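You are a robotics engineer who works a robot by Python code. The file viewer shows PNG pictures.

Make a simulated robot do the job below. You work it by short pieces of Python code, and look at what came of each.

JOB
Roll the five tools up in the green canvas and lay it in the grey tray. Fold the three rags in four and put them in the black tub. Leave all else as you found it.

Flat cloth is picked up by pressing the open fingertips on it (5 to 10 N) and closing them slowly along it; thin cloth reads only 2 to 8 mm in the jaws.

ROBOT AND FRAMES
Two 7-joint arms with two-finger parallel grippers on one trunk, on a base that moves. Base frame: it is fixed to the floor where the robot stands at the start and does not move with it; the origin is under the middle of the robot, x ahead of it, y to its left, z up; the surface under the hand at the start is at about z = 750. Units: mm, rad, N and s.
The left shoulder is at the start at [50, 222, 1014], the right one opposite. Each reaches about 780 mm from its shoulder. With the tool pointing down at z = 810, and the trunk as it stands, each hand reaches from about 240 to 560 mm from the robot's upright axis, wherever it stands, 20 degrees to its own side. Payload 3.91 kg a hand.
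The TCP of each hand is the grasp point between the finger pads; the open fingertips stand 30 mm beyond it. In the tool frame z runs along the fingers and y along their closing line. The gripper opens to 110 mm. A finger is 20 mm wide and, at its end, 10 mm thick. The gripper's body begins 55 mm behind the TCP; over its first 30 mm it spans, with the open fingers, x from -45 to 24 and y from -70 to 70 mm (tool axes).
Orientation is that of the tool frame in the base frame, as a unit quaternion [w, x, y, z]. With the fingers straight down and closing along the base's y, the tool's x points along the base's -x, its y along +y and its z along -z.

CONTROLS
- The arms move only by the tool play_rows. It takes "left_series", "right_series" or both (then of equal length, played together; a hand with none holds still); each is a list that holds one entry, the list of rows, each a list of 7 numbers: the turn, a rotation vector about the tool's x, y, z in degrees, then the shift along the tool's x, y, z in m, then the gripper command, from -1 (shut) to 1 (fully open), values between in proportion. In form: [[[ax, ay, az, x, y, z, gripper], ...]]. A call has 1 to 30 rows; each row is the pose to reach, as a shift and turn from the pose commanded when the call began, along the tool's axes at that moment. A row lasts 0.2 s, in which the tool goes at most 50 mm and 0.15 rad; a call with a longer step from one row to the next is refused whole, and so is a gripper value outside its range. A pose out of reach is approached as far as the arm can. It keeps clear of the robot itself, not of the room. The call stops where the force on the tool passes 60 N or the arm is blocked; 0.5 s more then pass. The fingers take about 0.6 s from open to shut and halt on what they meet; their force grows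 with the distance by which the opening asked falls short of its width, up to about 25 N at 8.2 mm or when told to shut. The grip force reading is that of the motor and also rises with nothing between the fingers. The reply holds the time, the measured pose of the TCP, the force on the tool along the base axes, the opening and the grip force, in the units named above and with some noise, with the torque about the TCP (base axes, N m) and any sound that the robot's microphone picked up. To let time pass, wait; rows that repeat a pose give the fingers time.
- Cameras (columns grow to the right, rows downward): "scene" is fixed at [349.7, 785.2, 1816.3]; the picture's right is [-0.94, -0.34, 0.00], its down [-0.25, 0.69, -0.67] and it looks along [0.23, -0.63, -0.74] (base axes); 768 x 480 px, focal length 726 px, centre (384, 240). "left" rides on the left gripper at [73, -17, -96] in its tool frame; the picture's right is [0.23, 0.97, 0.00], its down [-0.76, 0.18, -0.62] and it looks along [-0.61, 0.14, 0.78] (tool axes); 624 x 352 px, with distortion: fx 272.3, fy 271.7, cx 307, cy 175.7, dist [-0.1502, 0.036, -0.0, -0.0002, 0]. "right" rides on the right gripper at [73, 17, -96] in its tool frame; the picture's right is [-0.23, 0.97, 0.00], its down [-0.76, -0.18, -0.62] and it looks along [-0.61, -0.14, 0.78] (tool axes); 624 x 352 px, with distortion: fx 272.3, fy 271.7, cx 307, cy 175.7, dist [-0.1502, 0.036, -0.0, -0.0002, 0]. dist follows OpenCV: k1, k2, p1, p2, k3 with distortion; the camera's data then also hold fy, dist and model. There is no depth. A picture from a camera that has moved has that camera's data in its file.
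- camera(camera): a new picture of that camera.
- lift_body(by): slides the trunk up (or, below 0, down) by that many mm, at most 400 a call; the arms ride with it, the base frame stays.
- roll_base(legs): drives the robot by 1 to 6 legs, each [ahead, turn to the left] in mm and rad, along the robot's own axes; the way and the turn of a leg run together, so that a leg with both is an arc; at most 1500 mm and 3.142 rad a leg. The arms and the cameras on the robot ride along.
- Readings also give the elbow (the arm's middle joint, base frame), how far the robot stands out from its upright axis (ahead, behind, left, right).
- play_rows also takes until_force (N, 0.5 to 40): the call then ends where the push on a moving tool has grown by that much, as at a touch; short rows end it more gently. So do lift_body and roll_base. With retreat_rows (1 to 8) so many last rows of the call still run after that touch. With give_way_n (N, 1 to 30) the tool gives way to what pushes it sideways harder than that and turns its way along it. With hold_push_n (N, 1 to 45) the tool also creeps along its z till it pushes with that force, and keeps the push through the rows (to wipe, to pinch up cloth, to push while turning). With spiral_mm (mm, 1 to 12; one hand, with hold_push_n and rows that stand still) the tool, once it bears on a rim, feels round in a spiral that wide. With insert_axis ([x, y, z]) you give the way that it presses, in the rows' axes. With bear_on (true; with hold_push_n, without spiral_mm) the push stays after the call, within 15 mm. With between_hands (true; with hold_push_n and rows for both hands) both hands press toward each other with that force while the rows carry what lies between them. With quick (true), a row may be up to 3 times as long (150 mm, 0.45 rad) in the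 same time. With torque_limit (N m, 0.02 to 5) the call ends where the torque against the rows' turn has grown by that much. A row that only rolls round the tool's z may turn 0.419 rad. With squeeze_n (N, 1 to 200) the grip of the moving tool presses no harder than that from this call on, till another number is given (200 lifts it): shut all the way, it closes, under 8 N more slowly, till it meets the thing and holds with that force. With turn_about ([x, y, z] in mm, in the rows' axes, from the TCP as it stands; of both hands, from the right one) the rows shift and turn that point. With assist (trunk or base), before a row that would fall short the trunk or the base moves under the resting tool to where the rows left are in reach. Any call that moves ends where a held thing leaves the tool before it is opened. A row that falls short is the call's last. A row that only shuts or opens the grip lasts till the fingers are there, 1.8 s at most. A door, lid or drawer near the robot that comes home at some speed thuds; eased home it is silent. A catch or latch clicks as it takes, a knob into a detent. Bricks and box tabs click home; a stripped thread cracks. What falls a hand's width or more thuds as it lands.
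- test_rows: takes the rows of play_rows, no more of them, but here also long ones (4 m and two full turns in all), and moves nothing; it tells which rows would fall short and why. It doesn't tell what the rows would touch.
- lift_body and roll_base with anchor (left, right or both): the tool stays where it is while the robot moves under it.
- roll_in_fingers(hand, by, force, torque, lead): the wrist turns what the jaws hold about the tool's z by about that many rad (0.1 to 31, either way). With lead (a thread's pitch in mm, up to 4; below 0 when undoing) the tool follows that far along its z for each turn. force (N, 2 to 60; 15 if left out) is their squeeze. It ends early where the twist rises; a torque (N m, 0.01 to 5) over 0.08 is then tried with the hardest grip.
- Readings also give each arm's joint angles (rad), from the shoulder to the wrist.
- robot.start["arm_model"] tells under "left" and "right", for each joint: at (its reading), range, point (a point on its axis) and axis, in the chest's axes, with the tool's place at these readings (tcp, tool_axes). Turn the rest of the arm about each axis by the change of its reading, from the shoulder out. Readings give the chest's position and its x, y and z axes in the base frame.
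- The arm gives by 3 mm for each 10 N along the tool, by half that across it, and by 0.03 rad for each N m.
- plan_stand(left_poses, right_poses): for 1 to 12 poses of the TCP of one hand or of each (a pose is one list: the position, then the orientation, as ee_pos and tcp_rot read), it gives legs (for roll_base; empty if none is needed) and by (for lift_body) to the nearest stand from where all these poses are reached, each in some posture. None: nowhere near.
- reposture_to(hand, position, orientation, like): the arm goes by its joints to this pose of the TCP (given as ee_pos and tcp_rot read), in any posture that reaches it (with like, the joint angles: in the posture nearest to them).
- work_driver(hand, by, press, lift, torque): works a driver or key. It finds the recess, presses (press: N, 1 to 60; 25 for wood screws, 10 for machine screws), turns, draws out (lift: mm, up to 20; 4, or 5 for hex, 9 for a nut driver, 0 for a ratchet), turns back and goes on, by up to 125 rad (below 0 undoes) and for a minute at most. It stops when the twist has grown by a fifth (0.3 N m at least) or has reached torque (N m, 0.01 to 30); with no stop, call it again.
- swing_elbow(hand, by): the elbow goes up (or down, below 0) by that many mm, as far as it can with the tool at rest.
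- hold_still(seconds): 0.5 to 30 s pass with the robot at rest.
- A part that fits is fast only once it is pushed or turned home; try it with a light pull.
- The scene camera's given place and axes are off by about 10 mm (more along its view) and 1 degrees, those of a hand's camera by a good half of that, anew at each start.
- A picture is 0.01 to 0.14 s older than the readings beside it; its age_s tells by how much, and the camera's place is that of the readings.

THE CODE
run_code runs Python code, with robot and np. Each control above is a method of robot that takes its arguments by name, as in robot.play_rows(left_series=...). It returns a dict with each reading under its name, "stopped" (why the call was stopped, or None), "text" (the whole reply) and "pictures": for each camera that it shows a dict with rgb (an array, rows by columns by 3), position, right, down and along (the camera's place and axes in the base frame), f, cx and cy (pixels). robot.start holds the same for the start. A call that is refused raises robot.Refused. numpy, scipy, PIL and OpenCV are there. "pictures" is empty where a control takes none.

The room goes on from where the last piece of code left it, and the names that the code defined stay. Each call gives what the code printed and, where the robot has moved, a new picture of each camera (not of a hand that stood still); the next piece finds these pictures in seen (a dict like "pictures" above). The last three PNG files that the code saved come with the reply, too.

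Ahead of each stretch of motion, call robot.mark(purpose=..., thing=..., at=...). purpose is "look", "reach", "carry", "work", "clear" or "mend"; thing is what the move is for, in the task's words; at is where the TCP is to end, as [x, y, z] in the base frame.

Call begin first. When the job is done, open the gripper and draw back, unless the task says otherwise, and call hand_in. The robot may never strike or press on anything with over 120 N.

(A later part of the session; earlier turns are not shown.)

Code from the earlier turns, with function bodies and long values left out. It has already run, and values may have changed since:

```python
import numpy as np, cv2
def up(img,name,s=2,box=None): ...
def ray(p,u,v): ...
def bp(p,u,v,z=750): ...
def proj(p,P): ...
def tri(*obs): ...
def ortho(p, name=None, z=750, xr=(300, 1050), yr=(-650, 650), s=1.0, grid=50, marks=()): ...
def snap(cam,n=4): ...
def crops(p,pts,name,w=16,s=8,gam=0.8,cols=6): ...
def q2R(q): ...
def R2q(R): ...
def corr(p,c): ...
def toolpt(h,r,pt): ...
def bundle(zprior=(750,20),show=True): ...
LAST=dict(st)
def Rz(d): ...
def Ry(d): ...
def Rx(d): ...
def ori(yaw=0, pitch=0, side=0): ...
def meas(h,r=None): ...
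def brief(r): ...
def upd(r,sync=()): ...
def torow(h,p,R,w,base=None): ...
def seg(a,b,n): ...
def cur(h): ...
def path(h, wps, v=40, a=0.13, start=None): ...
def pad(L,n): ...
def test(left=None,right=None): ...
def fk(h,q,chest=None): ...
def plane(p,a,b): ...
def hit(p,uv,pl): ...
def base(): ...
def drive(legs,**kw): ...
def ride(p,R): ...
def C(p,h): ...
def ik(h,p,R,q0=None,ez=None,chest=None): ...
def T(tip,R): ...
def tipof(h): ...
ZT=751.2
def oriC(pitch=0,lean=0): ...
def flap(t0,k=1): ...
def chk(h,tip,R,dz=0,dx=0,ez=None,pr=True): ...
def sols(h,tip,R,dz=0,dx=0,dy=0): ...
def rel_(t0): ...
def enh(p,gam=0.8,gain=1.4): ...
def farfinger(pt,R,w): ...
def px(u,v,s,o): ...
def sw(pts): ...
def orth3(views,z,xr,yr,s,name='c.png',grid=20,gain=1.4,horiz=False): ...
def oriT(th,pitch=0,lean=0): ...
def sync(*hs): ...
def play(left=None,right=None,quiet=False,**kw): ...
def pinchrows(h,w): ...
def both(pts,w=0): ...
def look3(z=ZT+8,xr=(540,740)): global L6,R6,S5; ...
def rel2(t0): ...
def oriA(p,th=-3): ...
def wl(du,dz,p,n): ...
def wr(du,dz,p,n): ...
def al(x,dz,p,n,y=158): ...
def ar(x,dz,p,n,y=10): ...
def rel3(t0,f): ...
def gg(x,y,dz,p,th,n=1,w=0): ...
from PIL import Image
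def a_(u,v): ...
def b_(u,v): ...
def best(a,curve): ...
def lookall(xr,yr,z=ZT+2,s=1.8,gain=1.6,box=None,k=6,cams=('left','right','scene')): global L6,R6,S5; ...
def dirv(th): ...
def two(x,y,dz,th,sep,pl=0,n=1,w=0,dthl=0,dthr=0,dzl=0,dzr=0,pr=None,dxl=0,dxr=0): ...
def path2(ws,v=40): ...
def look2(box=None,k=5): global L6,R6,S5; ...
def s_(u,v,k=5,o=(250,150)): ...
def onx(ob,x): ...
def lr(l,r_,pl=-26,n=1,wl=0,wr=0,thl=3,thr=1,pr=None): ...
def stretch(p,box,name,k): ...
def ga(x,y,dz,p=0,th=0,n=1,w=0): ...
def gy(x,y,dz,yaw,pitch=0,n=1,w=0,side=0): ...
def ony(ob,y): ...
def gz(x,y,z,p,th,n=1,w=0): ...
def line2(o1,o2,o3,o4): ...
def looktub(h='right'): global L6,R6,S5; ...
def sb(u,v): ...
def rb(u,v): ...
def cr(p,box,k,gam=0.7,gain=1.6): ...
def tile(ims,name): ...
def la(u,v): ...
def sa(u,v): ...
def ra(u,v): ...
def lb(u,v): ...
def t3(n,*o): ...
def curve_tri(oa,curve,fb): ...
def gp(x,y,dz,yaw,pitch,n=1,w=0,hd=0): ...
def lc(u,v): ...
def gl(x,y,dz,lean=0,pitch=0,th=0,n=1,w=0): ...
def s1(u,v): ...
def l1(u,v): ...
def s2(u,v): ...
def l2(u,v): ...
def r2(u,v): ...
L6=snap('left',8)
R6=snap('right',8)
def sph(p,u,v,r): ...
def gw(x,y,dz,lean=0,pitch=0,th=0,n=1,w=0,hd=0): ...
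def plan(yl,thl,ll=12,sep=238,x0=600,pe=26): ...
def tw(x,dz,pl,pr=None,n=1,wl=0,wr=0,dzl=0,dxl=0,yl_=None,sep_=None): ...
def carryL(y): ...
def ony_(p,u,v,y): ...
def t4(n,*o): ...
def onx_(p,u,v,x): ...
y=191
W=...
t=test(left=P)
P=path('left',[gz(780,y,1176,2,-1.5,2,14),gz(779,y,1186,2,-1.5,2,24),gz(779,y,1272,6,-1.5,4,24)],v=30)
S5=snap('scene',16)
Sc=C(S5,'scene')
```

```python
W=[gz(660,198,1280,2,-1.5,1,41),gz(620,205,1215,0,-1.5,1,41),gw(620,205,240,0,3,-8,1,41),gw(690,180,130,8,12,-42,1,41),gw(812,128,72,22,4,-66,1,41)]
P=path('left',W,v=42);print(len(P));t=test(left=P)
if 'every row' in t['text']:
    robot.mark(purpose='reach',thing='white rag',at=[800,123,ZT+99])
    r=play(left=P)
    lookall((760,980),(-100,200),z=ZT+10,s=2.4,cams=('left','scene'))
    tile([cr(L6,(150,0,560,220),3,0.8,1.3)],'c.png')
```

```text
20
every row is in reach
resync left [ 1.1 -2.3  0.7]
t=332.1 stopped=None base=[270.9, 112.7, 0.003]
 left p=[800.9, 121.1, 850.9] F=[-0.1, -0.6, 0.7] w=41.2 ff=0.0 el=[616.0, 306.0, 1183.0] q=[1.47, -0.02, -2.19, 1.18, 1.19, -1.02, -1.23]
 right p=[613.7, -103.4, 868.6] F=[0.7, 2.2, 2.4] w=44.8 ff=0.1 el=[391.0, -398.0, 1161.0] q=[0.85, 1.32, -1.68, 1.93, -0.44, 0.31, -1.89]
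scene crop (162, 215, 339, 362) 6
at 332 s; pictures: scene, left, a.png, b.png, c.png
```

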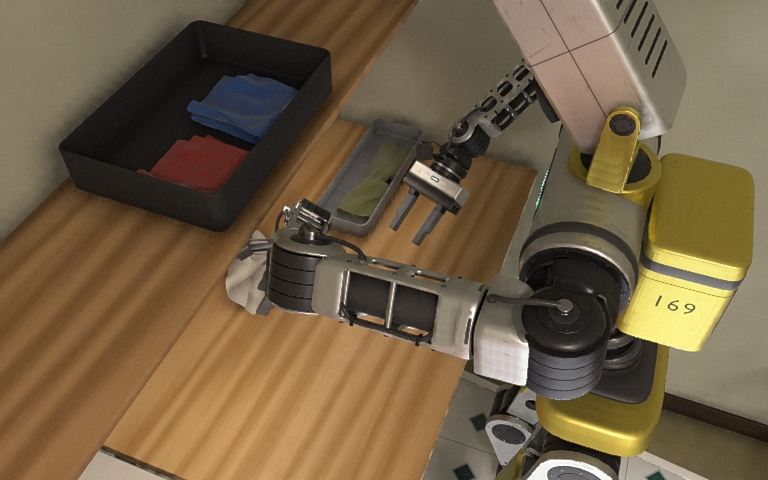

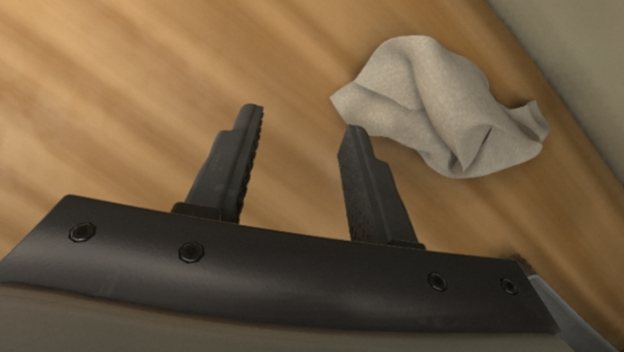

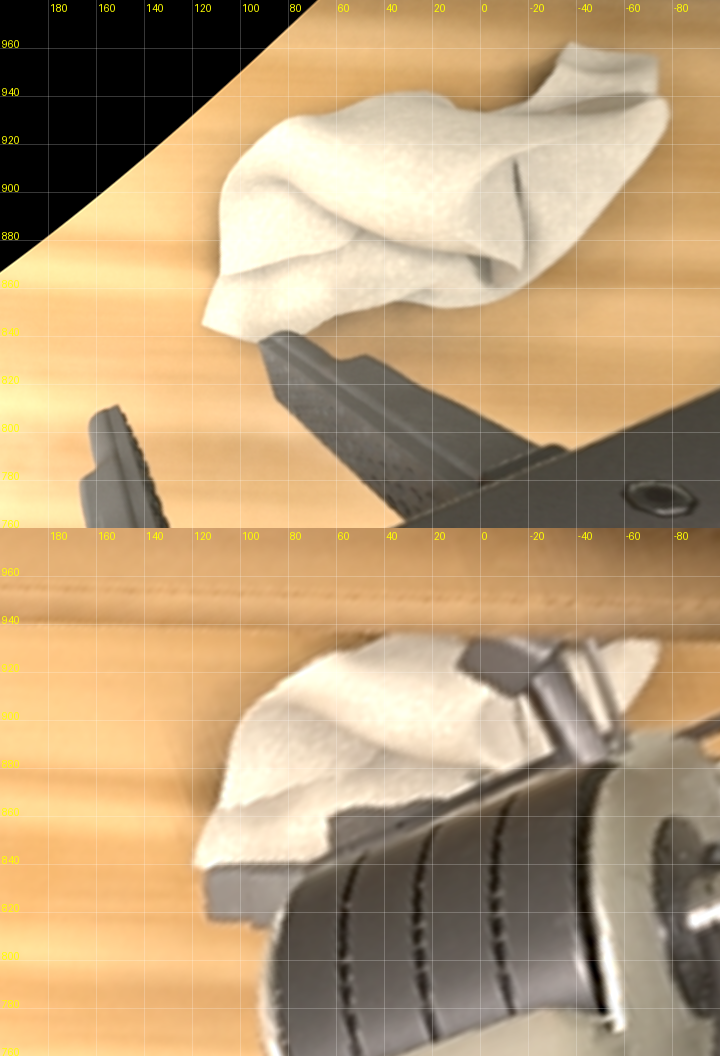

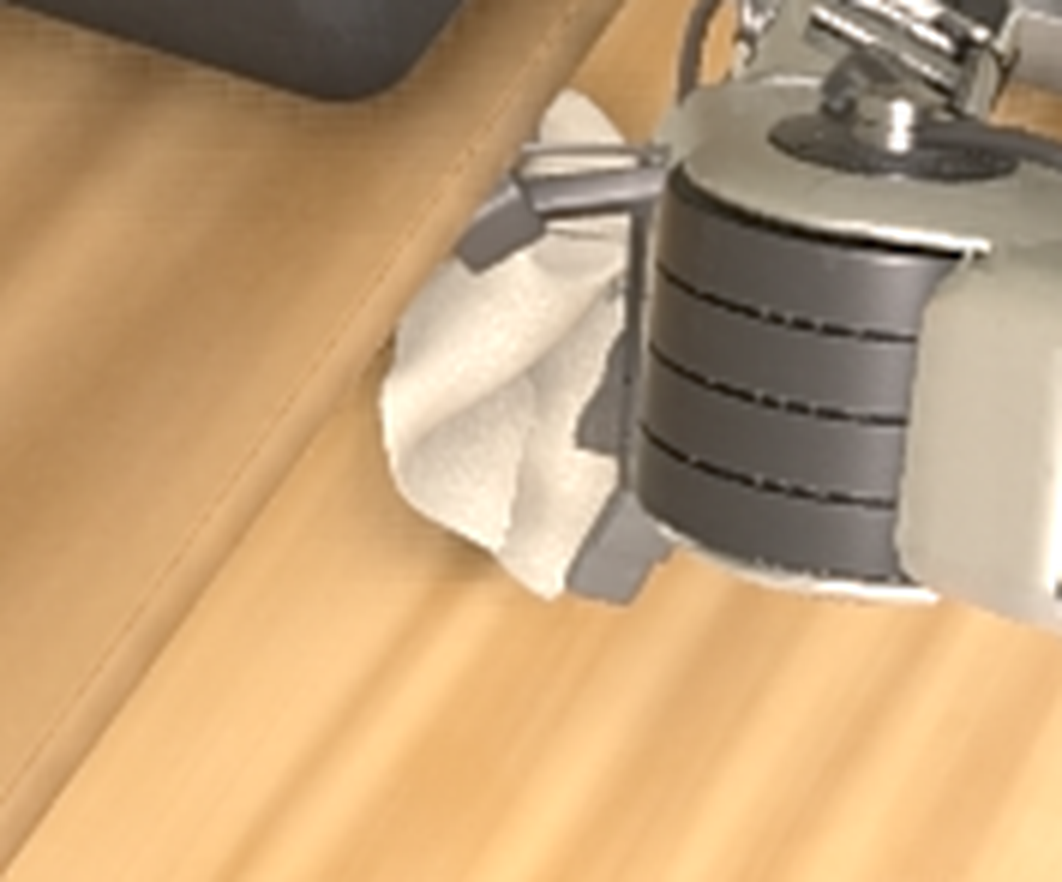

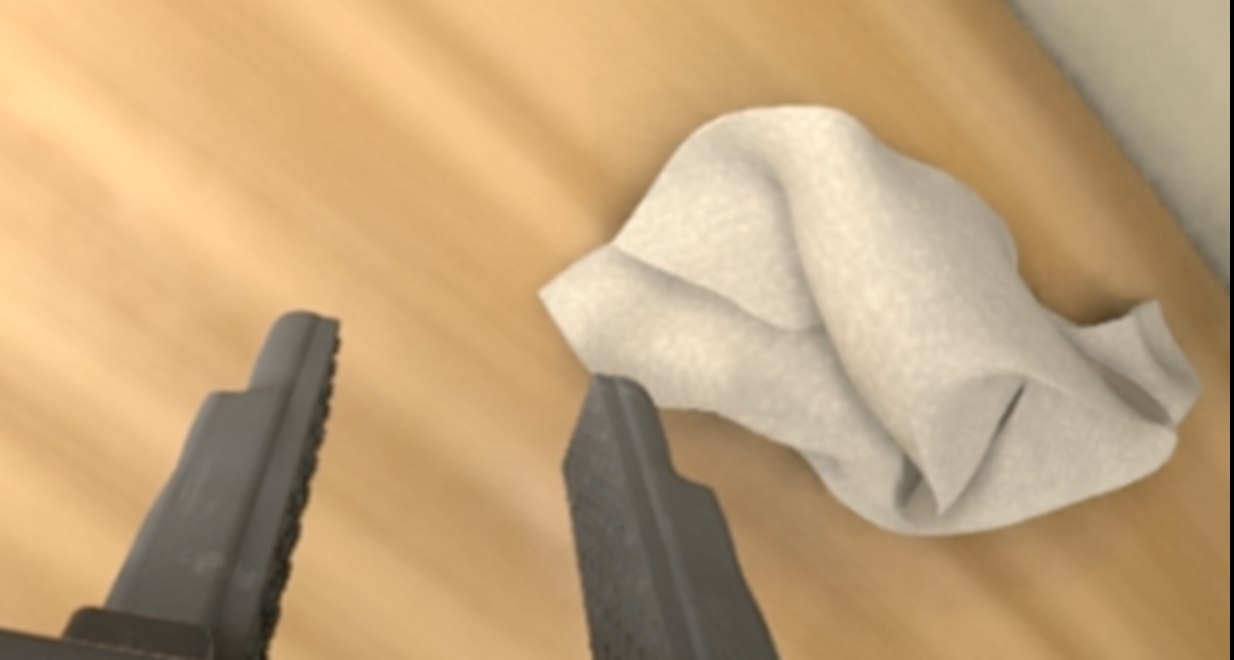

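```python
Lc=C(L6,'left');Sc=C(S5,'scene')
t3('A',(Lc,329.5,97.5),(Sc,253.3,314.5));t3('B',(Lc,354,81.5),(Sc,245,306.5));t3('C',(Lc,463,170),(Sc,269.5,257.5));t3('e2',(Lc,347,123),(Sc,264.5,304))
t3('d',(Lc,412,109),(Sc,250.5,277))
stretch(L6,(315,20,560,190),'a.png',5) if False else None
im=L6['rgb'][20:190,315:560].mean(2);im=np.clip((im-70)/(175-70),0,1)*255
Image.fromarray(im.astype(np.uint8)).resize((1225,850),Image.LANCZOS).save('a.png')
```

```text
A [845.6 113.1  -0.9] [1.1 1.1]
B [865.  106.3   6.5] [1.2 1.2]
C [8.627e+02 1.000e-01 3.060e+01] [0.1 0.1]
e2 [835.7  89.9   5.4] [3.4 3.4]
d [858.8  80.4  64.3] [1.5 1.5]
at 332 s; pictures: a.png
```

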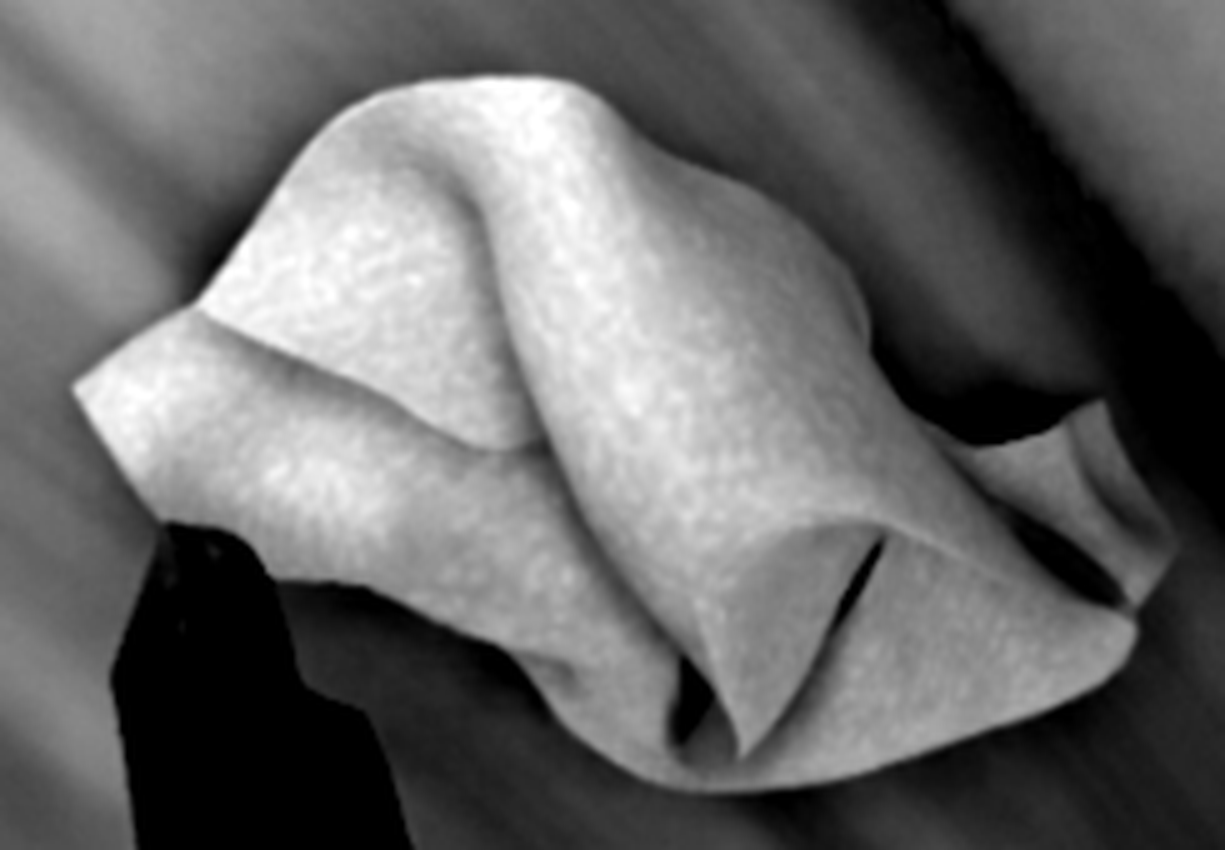

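```python
A=np.array([845.6,113.1]);th=-70
c=np.array([np.cos(np.radians(th)),np.sin(np.radians(th))]);f=np.array([-c[1],c[0]])
ctr=A+14.5*c+1*f;print(ctr)
for ln in (12,16,20,24,28):
    print(ln,end=' ');test(left=path('left',[gl(*ctr,30,ln,3,th,1,41),gl(*ctr,3,ln,3,th,1,41)]))
print(LAST['stands out'],LAST['chest position'],LAST['trunk travel left (down, up)'])
```

```text
[851.4989847   99.81647714]
12 left hand would fall short: row 3 (row 3: the arm is stretched; short by 17.0 mm and 0.0 rad; the last pose is in reach with the trunk moved by -50.0 mm; with assist the robot looks for a place from which the rows are in reach)
16 every row is in reach
20 every row is in reach
24 every row is in reach
28 every row is in reach
[560.0, 290.0, 290.0, 570.0] [271.6, 107.5, 1224.5] [-468.0, 15.0]
at 332 s; pictures: scene
```

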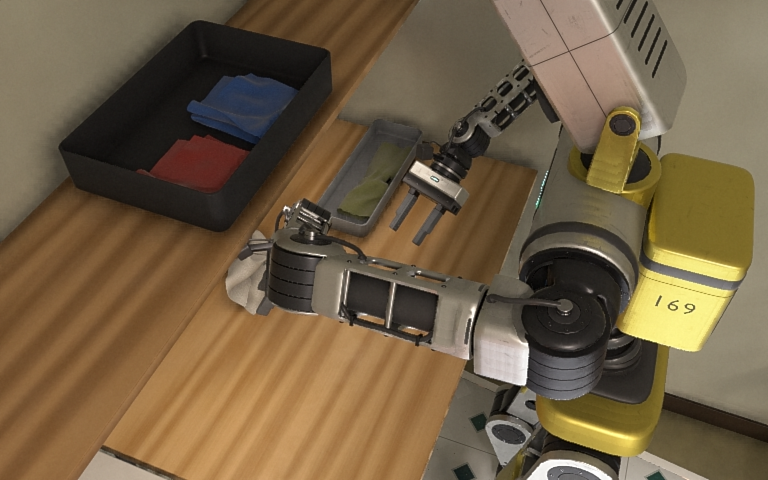

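```python
robot.mark(purpose='reach',thing='white rag',at=[842,95,ZT+36])
P=path('left',[gl(*(ctr-[3,0]),34,19,3,th,3,41),gl(*ctr,8,18,3,th,3,41)])
r=play(left=P)
L6=snap('left',6);Lc=C(L6,'left');tile([cr(L6,(150,0,560,220),3,0.8,1.4)],'c.png')
print(tipof('left')-[0,0,ZT]);orth3([Lc],ZT+3,(790,930),(30,170),5,name='a.png',gain=1.5)
```

```text
t=333.8 stopped=None base=[270.9, 112.7, 0.003]
 left p=[841.9, 98.1, 787.0] F=[-0.2, 0.4, 0.2] w=41.2 ff=0.1 el=[578.0, 238.0, 1103.0] q=[1.16, -0.25, -2.04, 0.41, 1.41, -0.89, -1.89]
 right p=[613.8, -103.4, 868.5] F=[0.9, 1.7, 3.2] w=44.8 ff=0.1 el=[391.0, -398.0, 1161.0] q=[0.85, 1.32, -1.68, 1.93, -0.44, 0.31, -1.89]
[851.15267871  99.83555156   7.31534101]
at 334 s; pictures: scene, left, c.png, a.png
```

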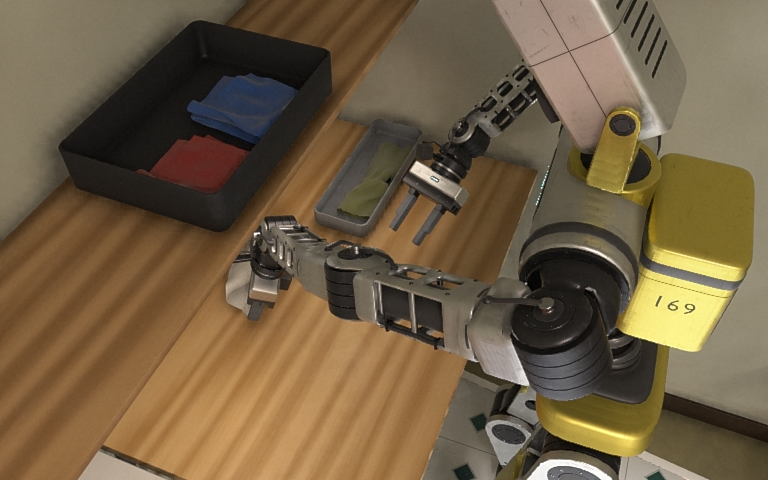

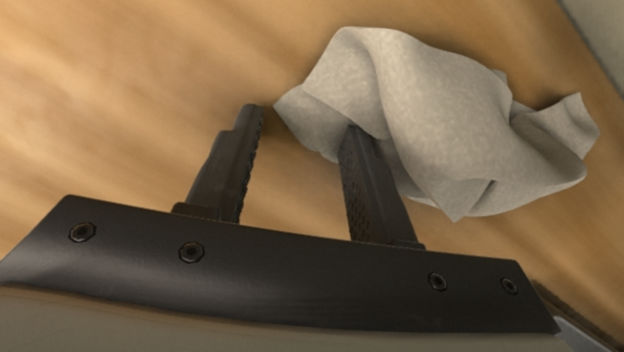

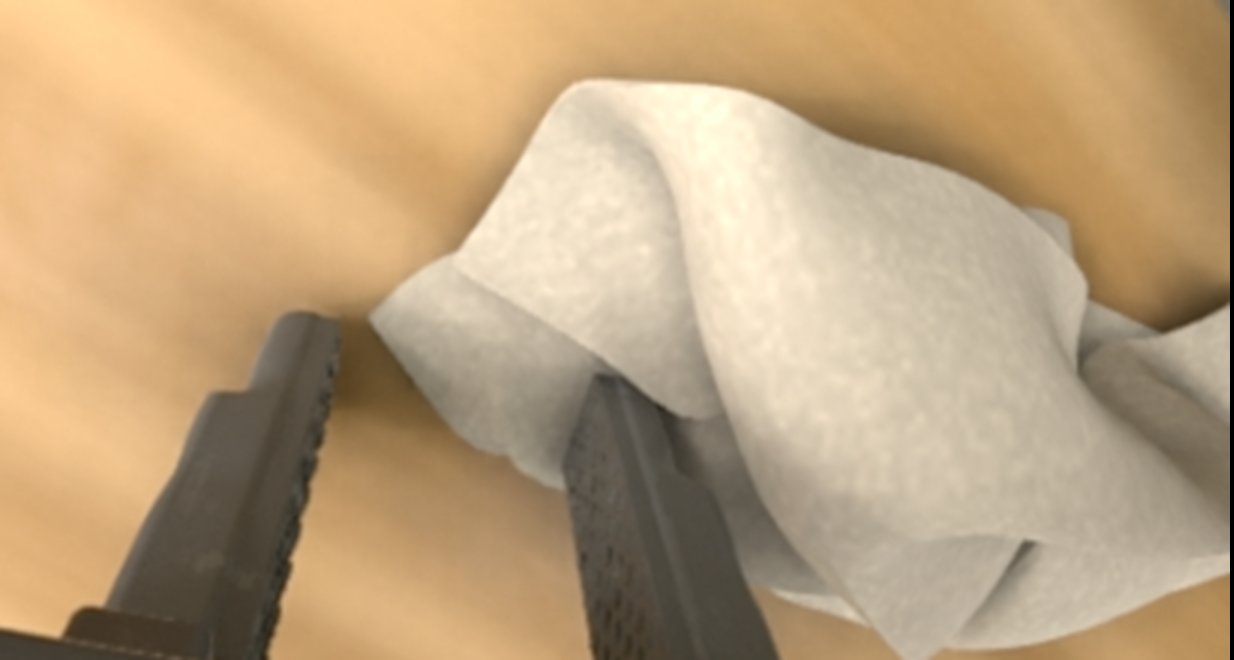

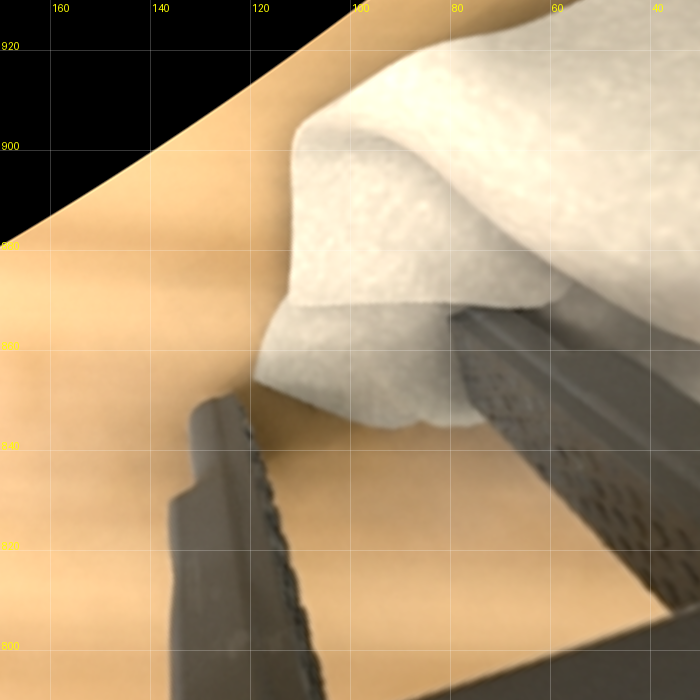

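```python
r=play(left=path('left',[gl(855.3,100.8,6,17,3,-82,2,41)]))
c_=cur('left')
P=path('left',[(c_[0],c_[1],41,2),(c_[0],c_[1],14,4),(c_[0],c_[1],0,1),(c_[0],c_[1],0,1)])
r=play(left=P,hold_push_n=8)
L6=snap('left',6);Lc=C(L6,'left');tile([cr(L6,(150,0,560,220),3,0.8,1.4)],'c.png')
print(tipof('left')-[0,0,ZT])
```

```text
t=334.6 stopped=None base=[270.9, 112.7, 0.003]
 left p=[846.4, 101.7, 785.7] F=[0.4, -1.0, 0.7] w=41.2 ff=0.1 el=[582.0, 252.0, 1103.0] q=[1.16, -0.2, -1.98, 0.44, 1.44, -0.85, -2.16]
 right p=[613.7, -103.3, 868.5] F=[0.9, 1.7, 3.3] w=44.8 ff=0.1 el=[391.0, -398.0, 1161.0] q=[0.85, 1.32, -1.68, 1.93, -0.44, 0.31, -1.89]
t=341.5 stopped=None base=[270.9, 112.7, 0.003]
 left p=[849.3, 99.8, 784.3] F=[1.3, -1.0, 8.7] w=8.8 ff=12.7 el=[577.0, 242.0, 1098.0] q=[1.14, -0.24, -1.96, 0.36, 1.46, -0.84, -2.22]
 right p=[613.2, -103.4, 868.8] F=[1.1, 1.6, 3.1] w=44.8 ff=0.1 el=[391.0, -398.0, 1161.0] q=[0.85, 1.32, -1.68, 1.93, -0.44, 0.31, -1.89]
[858.31432268  99.26942826   4.49125168]
at 342 s; pictures: scene, left, c.png
```

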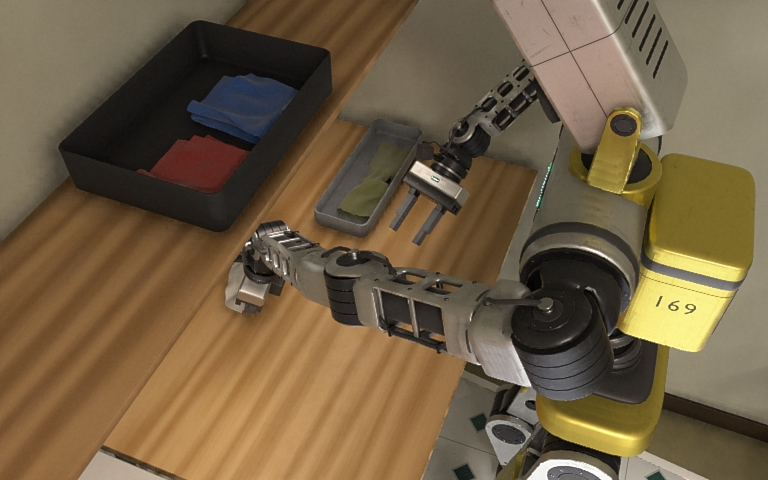

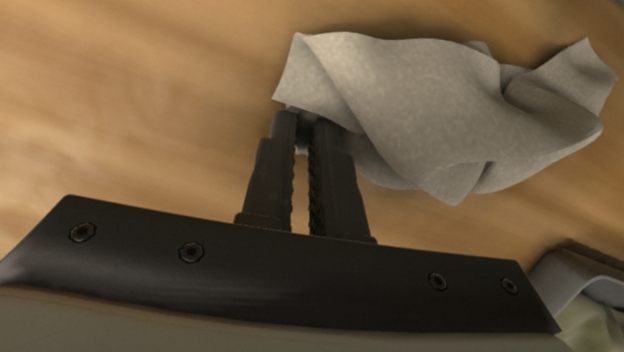

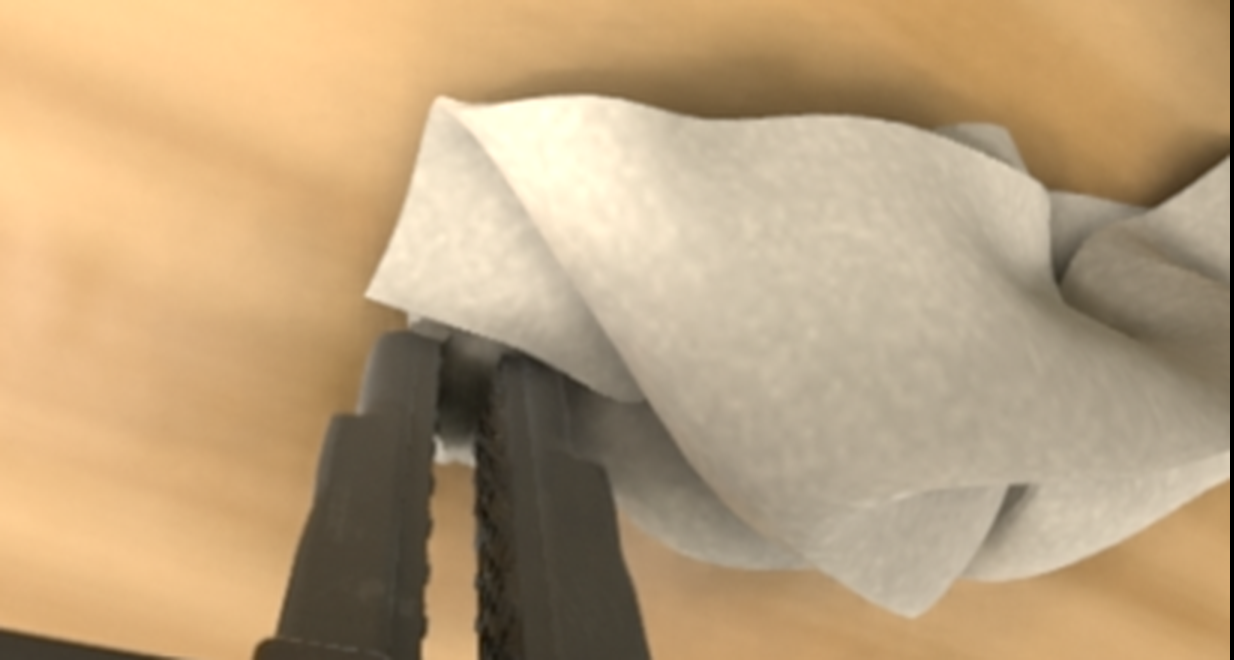

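```python
robot.mark(purpose='work',thing='white rag',at=[700,160,ZT+150])
P=path('left',[gl(856,101,12,17,3,-82,2,0),gl(835,112,40,17,2,-82,2,0),gl(715,160,112,12,0,-82,5,0)],v=28)
t=test(left=P)
if 'every row' in t['text']:
    r=play(left=P)
    look2((200,190,420,400),5)
```

```text
every row is in reach
resync left [-2.3  0.3 -0.2]
t=344.1 stopped=None base=[270.9, 112.7, 0.003]
 left p=[706.5, 159.4, 892.3] F=[-0.9, 0.3, 0.8] w=2.0 ff=24.6 el=[612.0, 399.0, 1218.0] q=[1.6, 0.29, -2.09, 1.71, 1.28, -1.08, -1.46]
 right p=[613.7, -103.5, 868.7] F=[0.8, -0.3, 2.1] w=44.8 ff=0.0 el=[390.0, -398.0, 1159.0] q=[0.86, 1.32, -1.69, 1.94, -0.45, 0.31, -1.87]
at 344 s; pictures: scene, left, b.png, c.png
```

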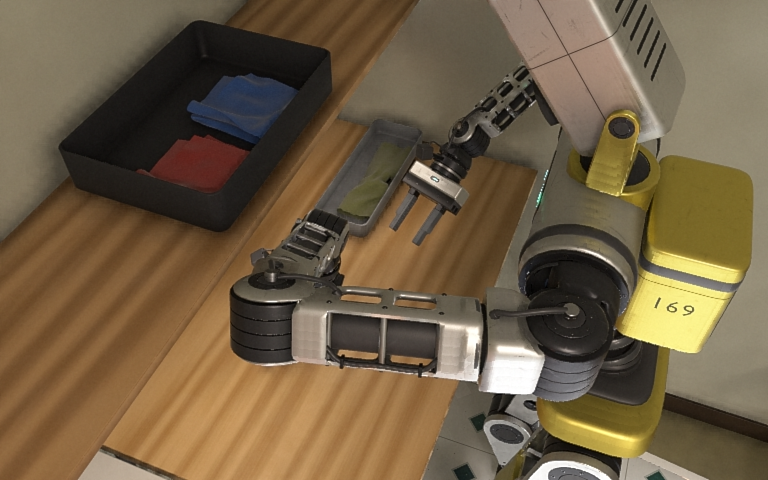

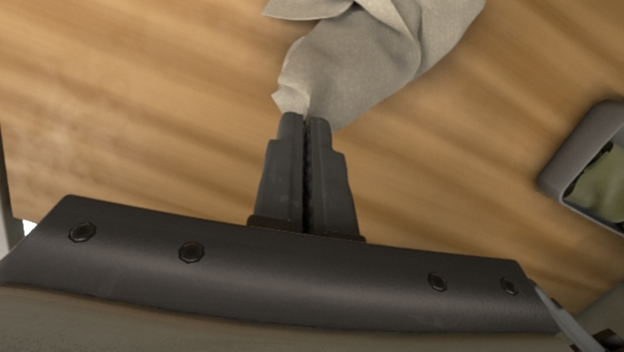

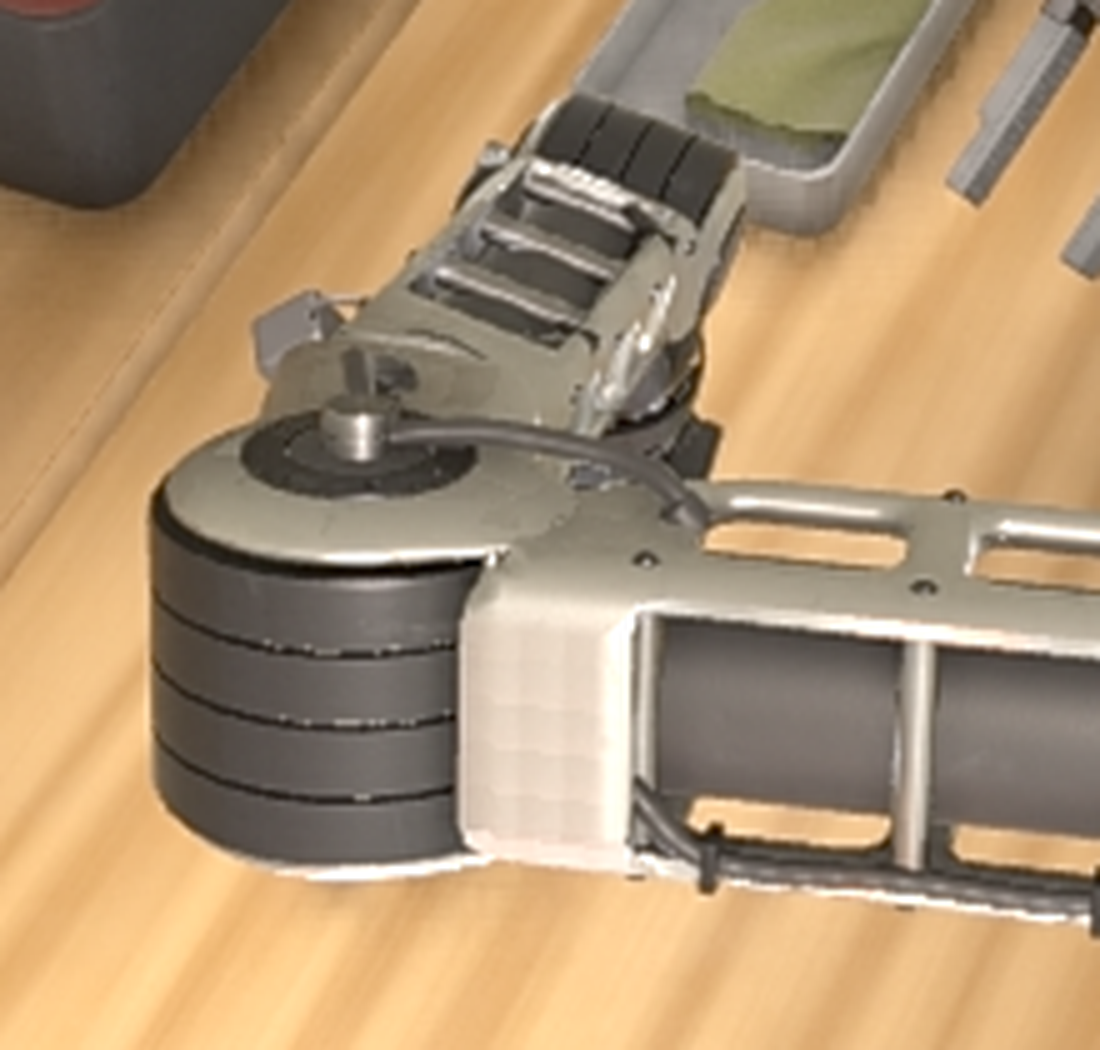

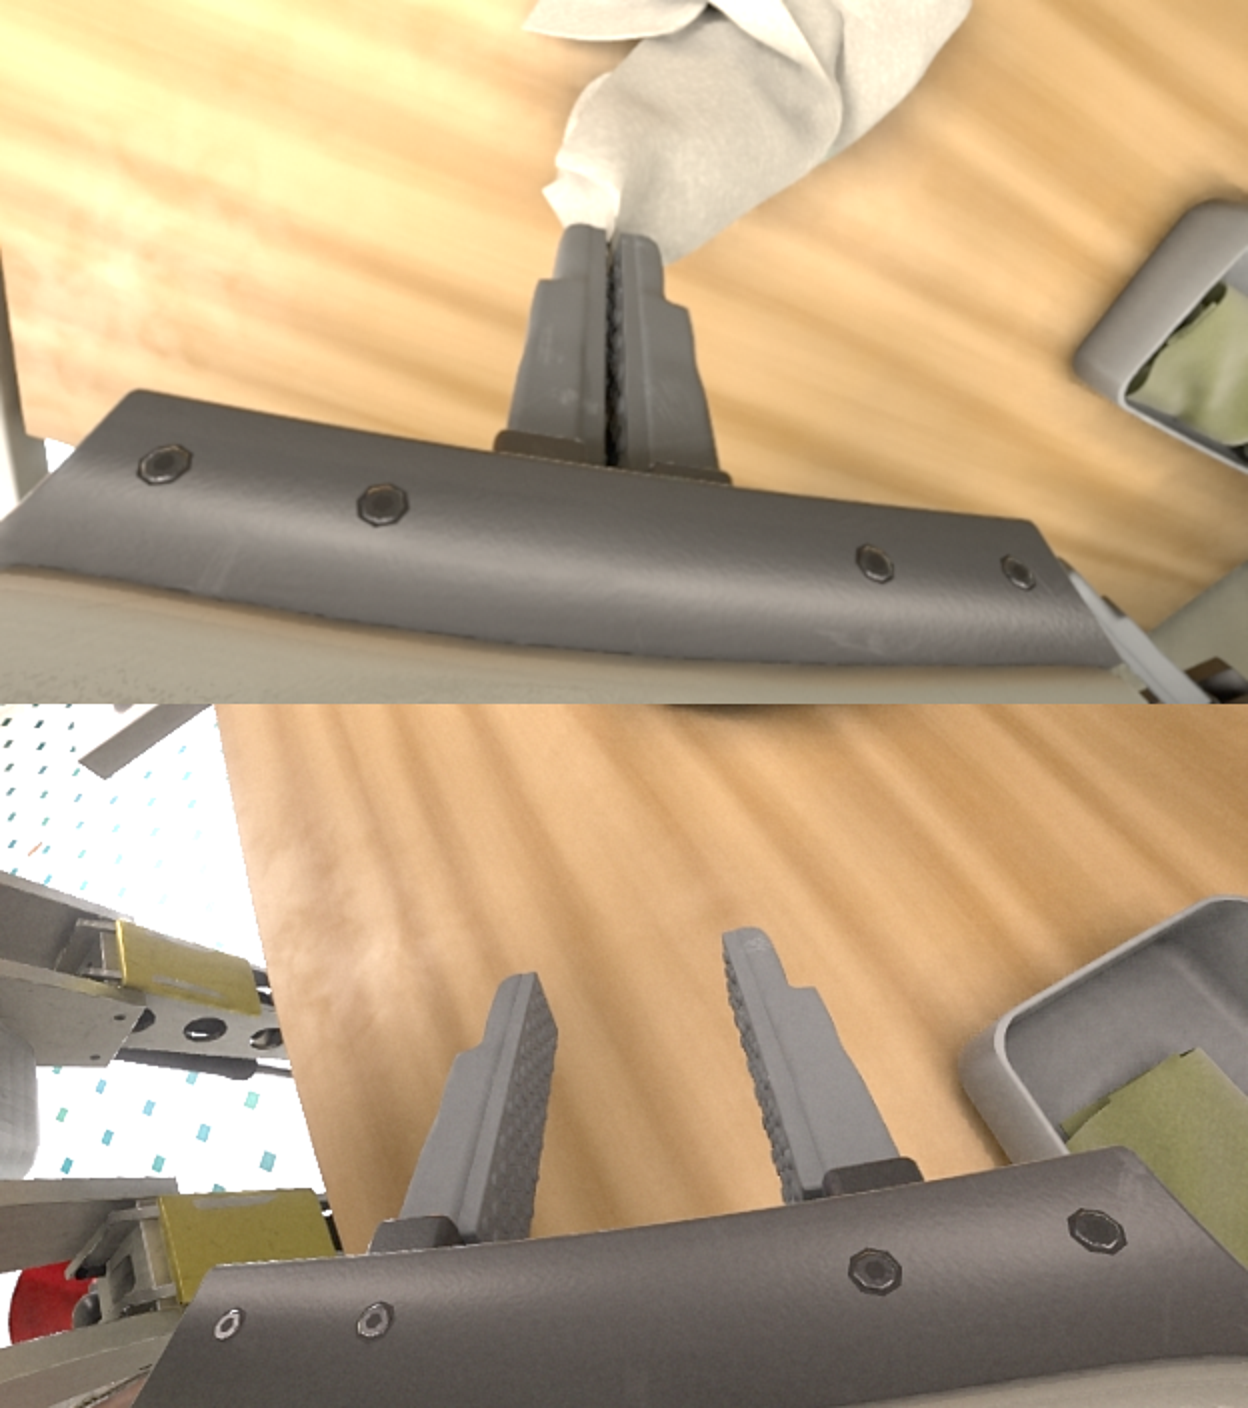

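```python
robot.mark(purpose='work',thing='white rag',at=[588,170,ZT+445])
W=[(gl(625,170,200,8,0,-82,4,0),gw(615,-50,130,58,0,-14,4,45)),(gl(592,172,300,4,0,-82,4,0),gw(610,-10,170,60,0,-6,4,45)),(gl(590,172,416,3,0,-82,5,0),gw(606,30,205,62,0,0,5,45))]
P=path2(W,v=30);t=test(**P)
if 'every row' in t['text']: r=play(**P)
```

```text
every row is in reach
t=347.5 stopped=None base=[270.9, 112.7, 0.003]
 left p=[589.3, 171.3, 1198.0] F=[-0.4, 0.9, -0.4] w=2.0 ff=25.0 el=[547.0, 455.0, 1371.0] q=[2.16, 0.5, -1.59, 2.01, 2.1, -1.6, -1.49]
 right p=[606.3, 3.2, 971.0] F=[2.7, -0.9, 3.3] w=44.8 ff=0.0 el=[448.0, -380.0, 1169.0] q=[1.21, 1.16, -1.75, 2.08, -0.75, 0.53, -1.46]
at 348 s; pictures: scene, right, left
```

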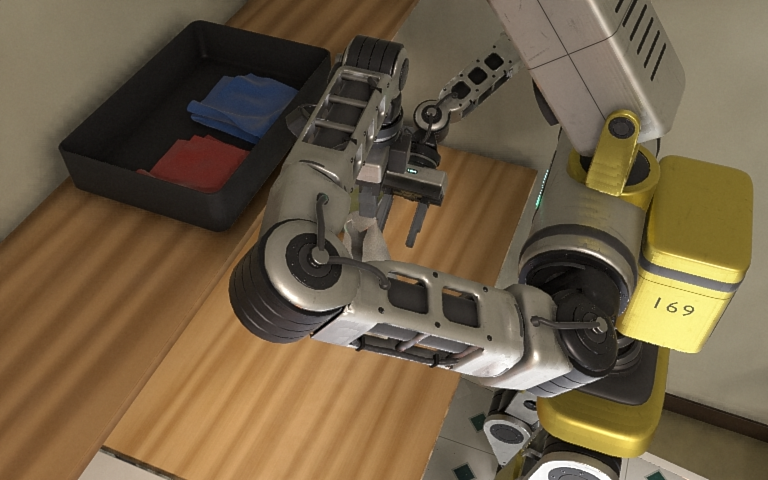

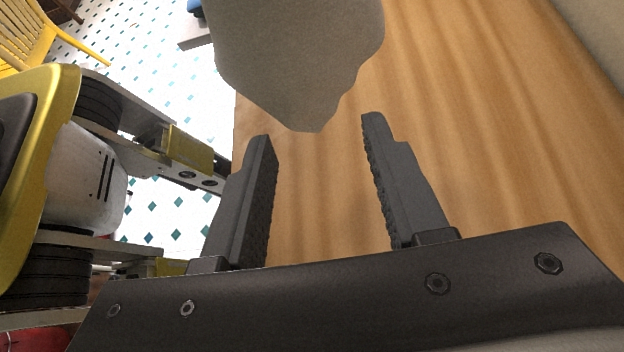

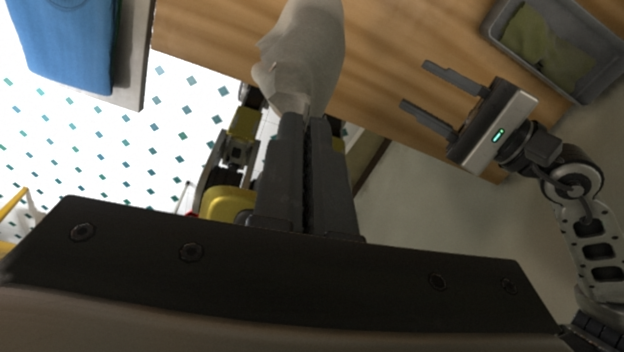

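```python
look2((300,180,450,400),5)
Rc=C(R6,'right');Lc=C(L6,'left');Sc=C(S5,'scene')
tile([cr(R6,(170,0,400,170),3,0.8,1.4),cr(L6,(220,30,400,200),3,0.8,1.3)],'a.png')
```

```text
at 352 s; pictures: b.png, c.png, a.png
```

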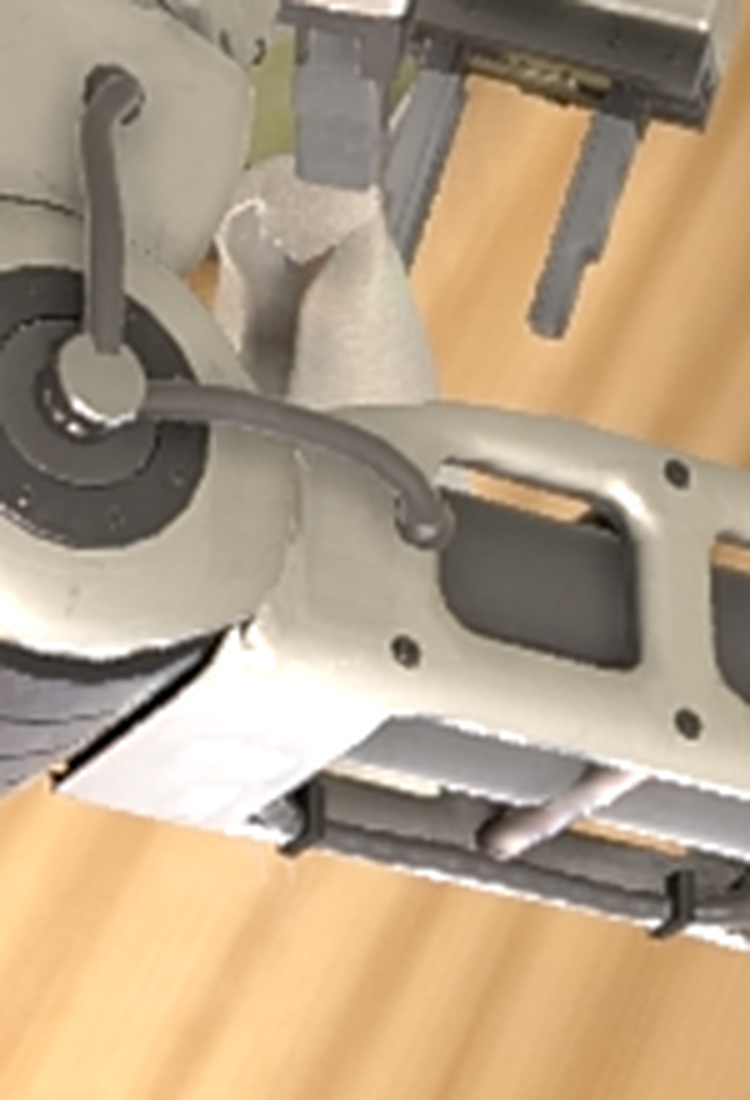

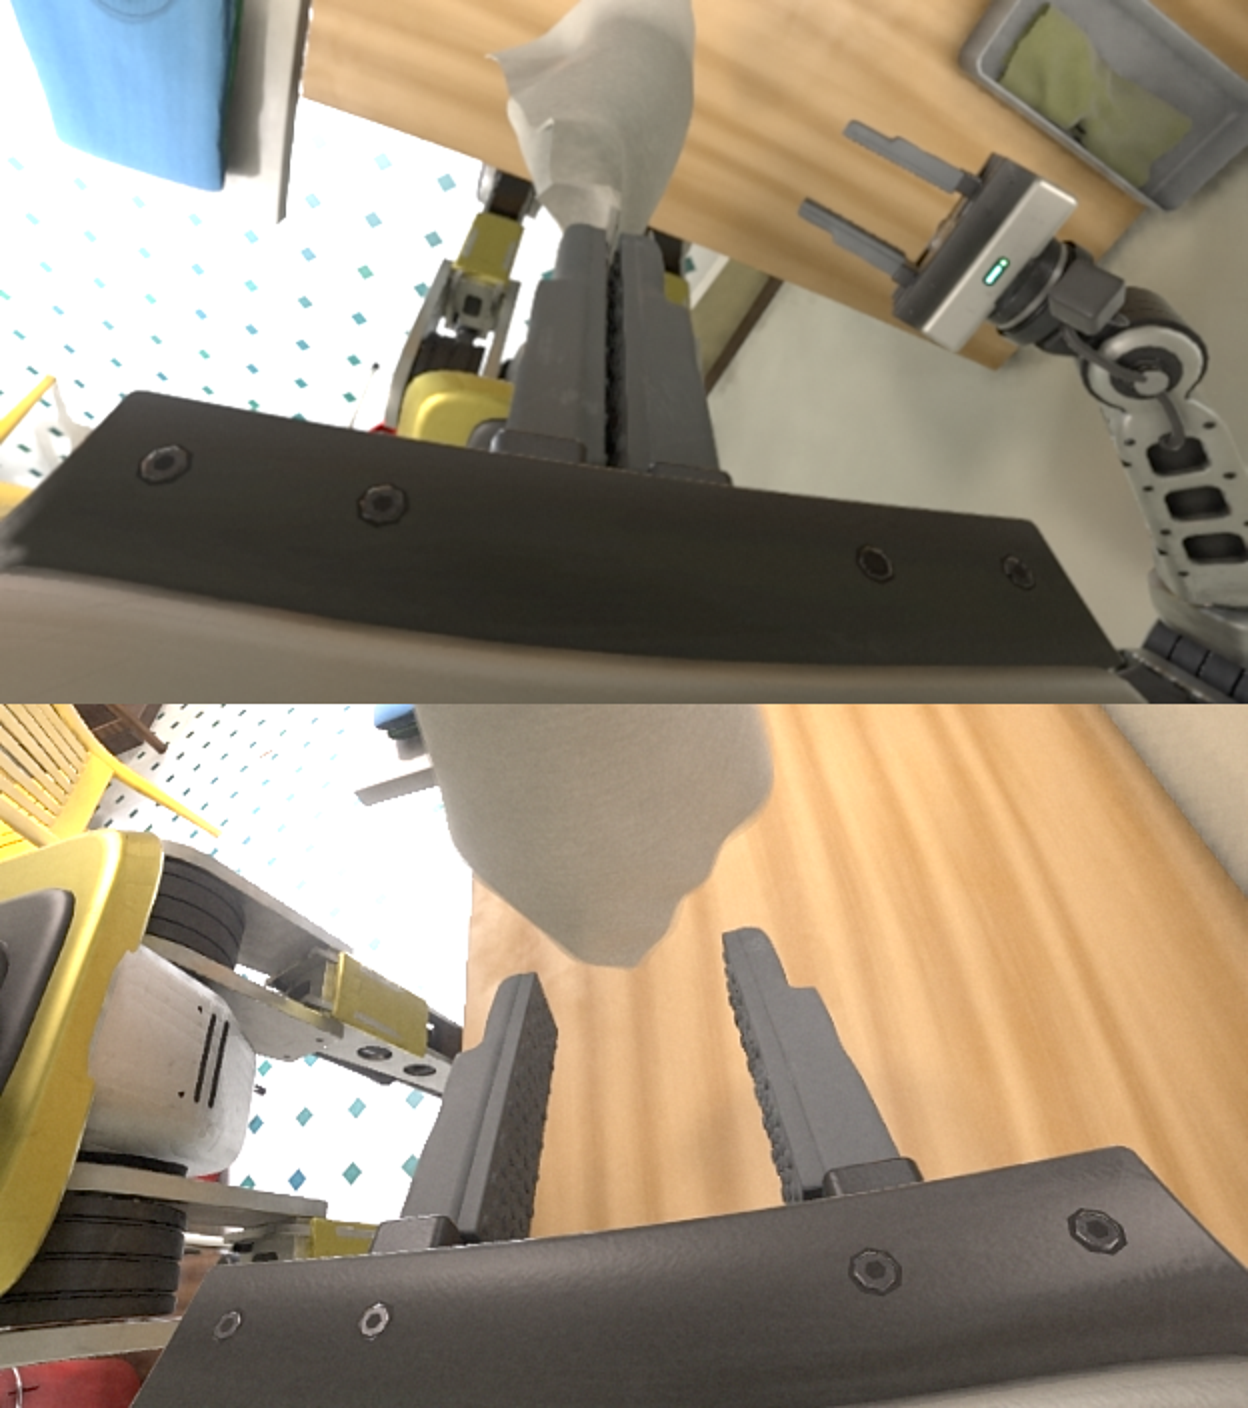

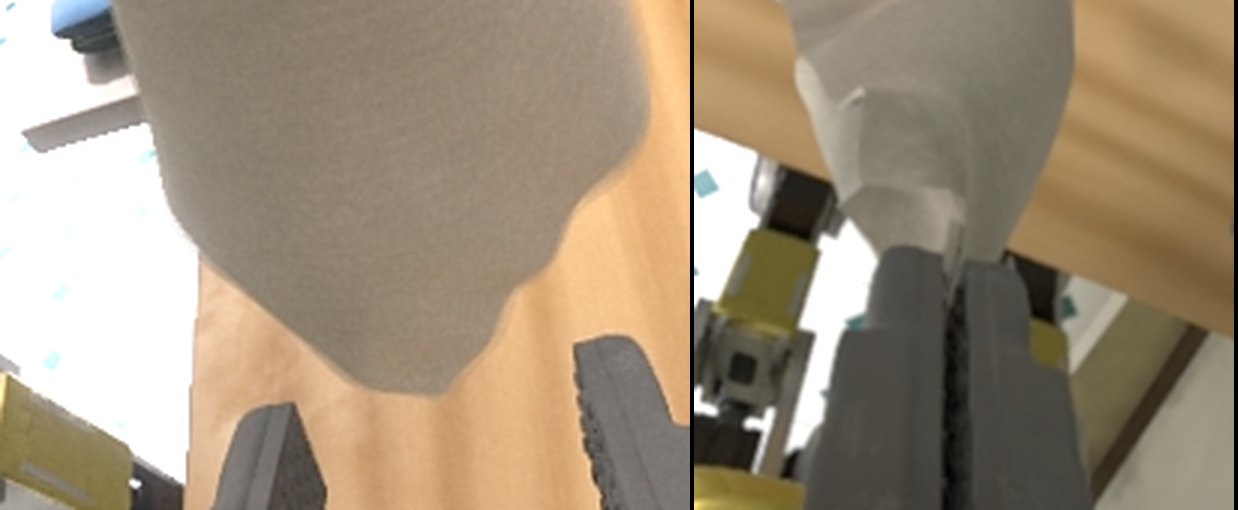

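```python
look2((320,190,420,350),7)
Rc=C(R6,'right');Lc=C(L6,'left');Sc=C(S5,'scene');g=tipof('left')
im=L6['rgb'][0:130,220:370].mean(2);lo,hi=np.percentile(im,[8,85]);im=np.clip((im-lo)/(hi-lo),0,1)*255
Image.fromarray(im.astype(np.uint8)).resize((1200,1040),Image.LANCZOS).save('a.png')
print(np.array(Lc['position'])-[0,0,ZT],g-[0,0,ZT])
for n,(u,v) in dict(c=(243,27),c2=(254,50),k=(277,59),a=(268,97)).items(): print(n,[sph(Lc,u,v,r_) for r_ in (30,60,120,200,240,270)])
for n,(u,v) in dict(R=(318,131),R2=(290,128),l=(232,80),r=(385,45)).items(): print(n,[sph(Rc,u,v,r_) for r_ in (240,270,300,330,360)])
```

```text
[649.62482556 193.4712454  540.33239601] [590.72046086 171.63746153 416.83554755]
c [None, array([625., 216., 394.]), array([611., 228., 313.]), array([597., 240., 229.]), array([590., 247., 189.]), array([585., 251., 159.])]
c2 [None, array([611., 209., 375.]), array([595., 216., 305.]), array([577., 223., 224.]), array([567., 227., 185.]), array([561., 230., 155.])]
k [None, array([609., 195., 365.]), array([593., 196., 299.]), array([575., 197., 219.]), array([565., 197., 180.]), array([558., 197., 150.])]
a [array([595., 193., 396.]), array([582., 193., 362.]), array([559., 193., 303.]), array([531., 193., 227.]), array([516., 193., 190.]), array([506., 193., 162.])]
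R [array([610.,  16., 235.]), array([605.,  55., 174.]), array([601.,  83., 130.]), array([598., 107.,  93.]), array([595., 129.,  59.])]
R2 [array([598.,  26., 226.]), array([586.,  66., 169.]), array([577.,  94., 127.]), array([570., 118.,  92.]), array([563., 141.,  59.])]
l [array([552., 101., 191.]), array([534., 140., 155.]), array([520., 171., 125.]), array([507., 199.,  99.]), array([495., 226.,  74.])]
r [array([656.,  89., 201.]), array([668., 131., 161.]), array([678., 165., 130.]), array([687., 195., 102.]), array([695., 222.,  76.])]
at 352 s; pictures: b.png, c.png, a.png
```

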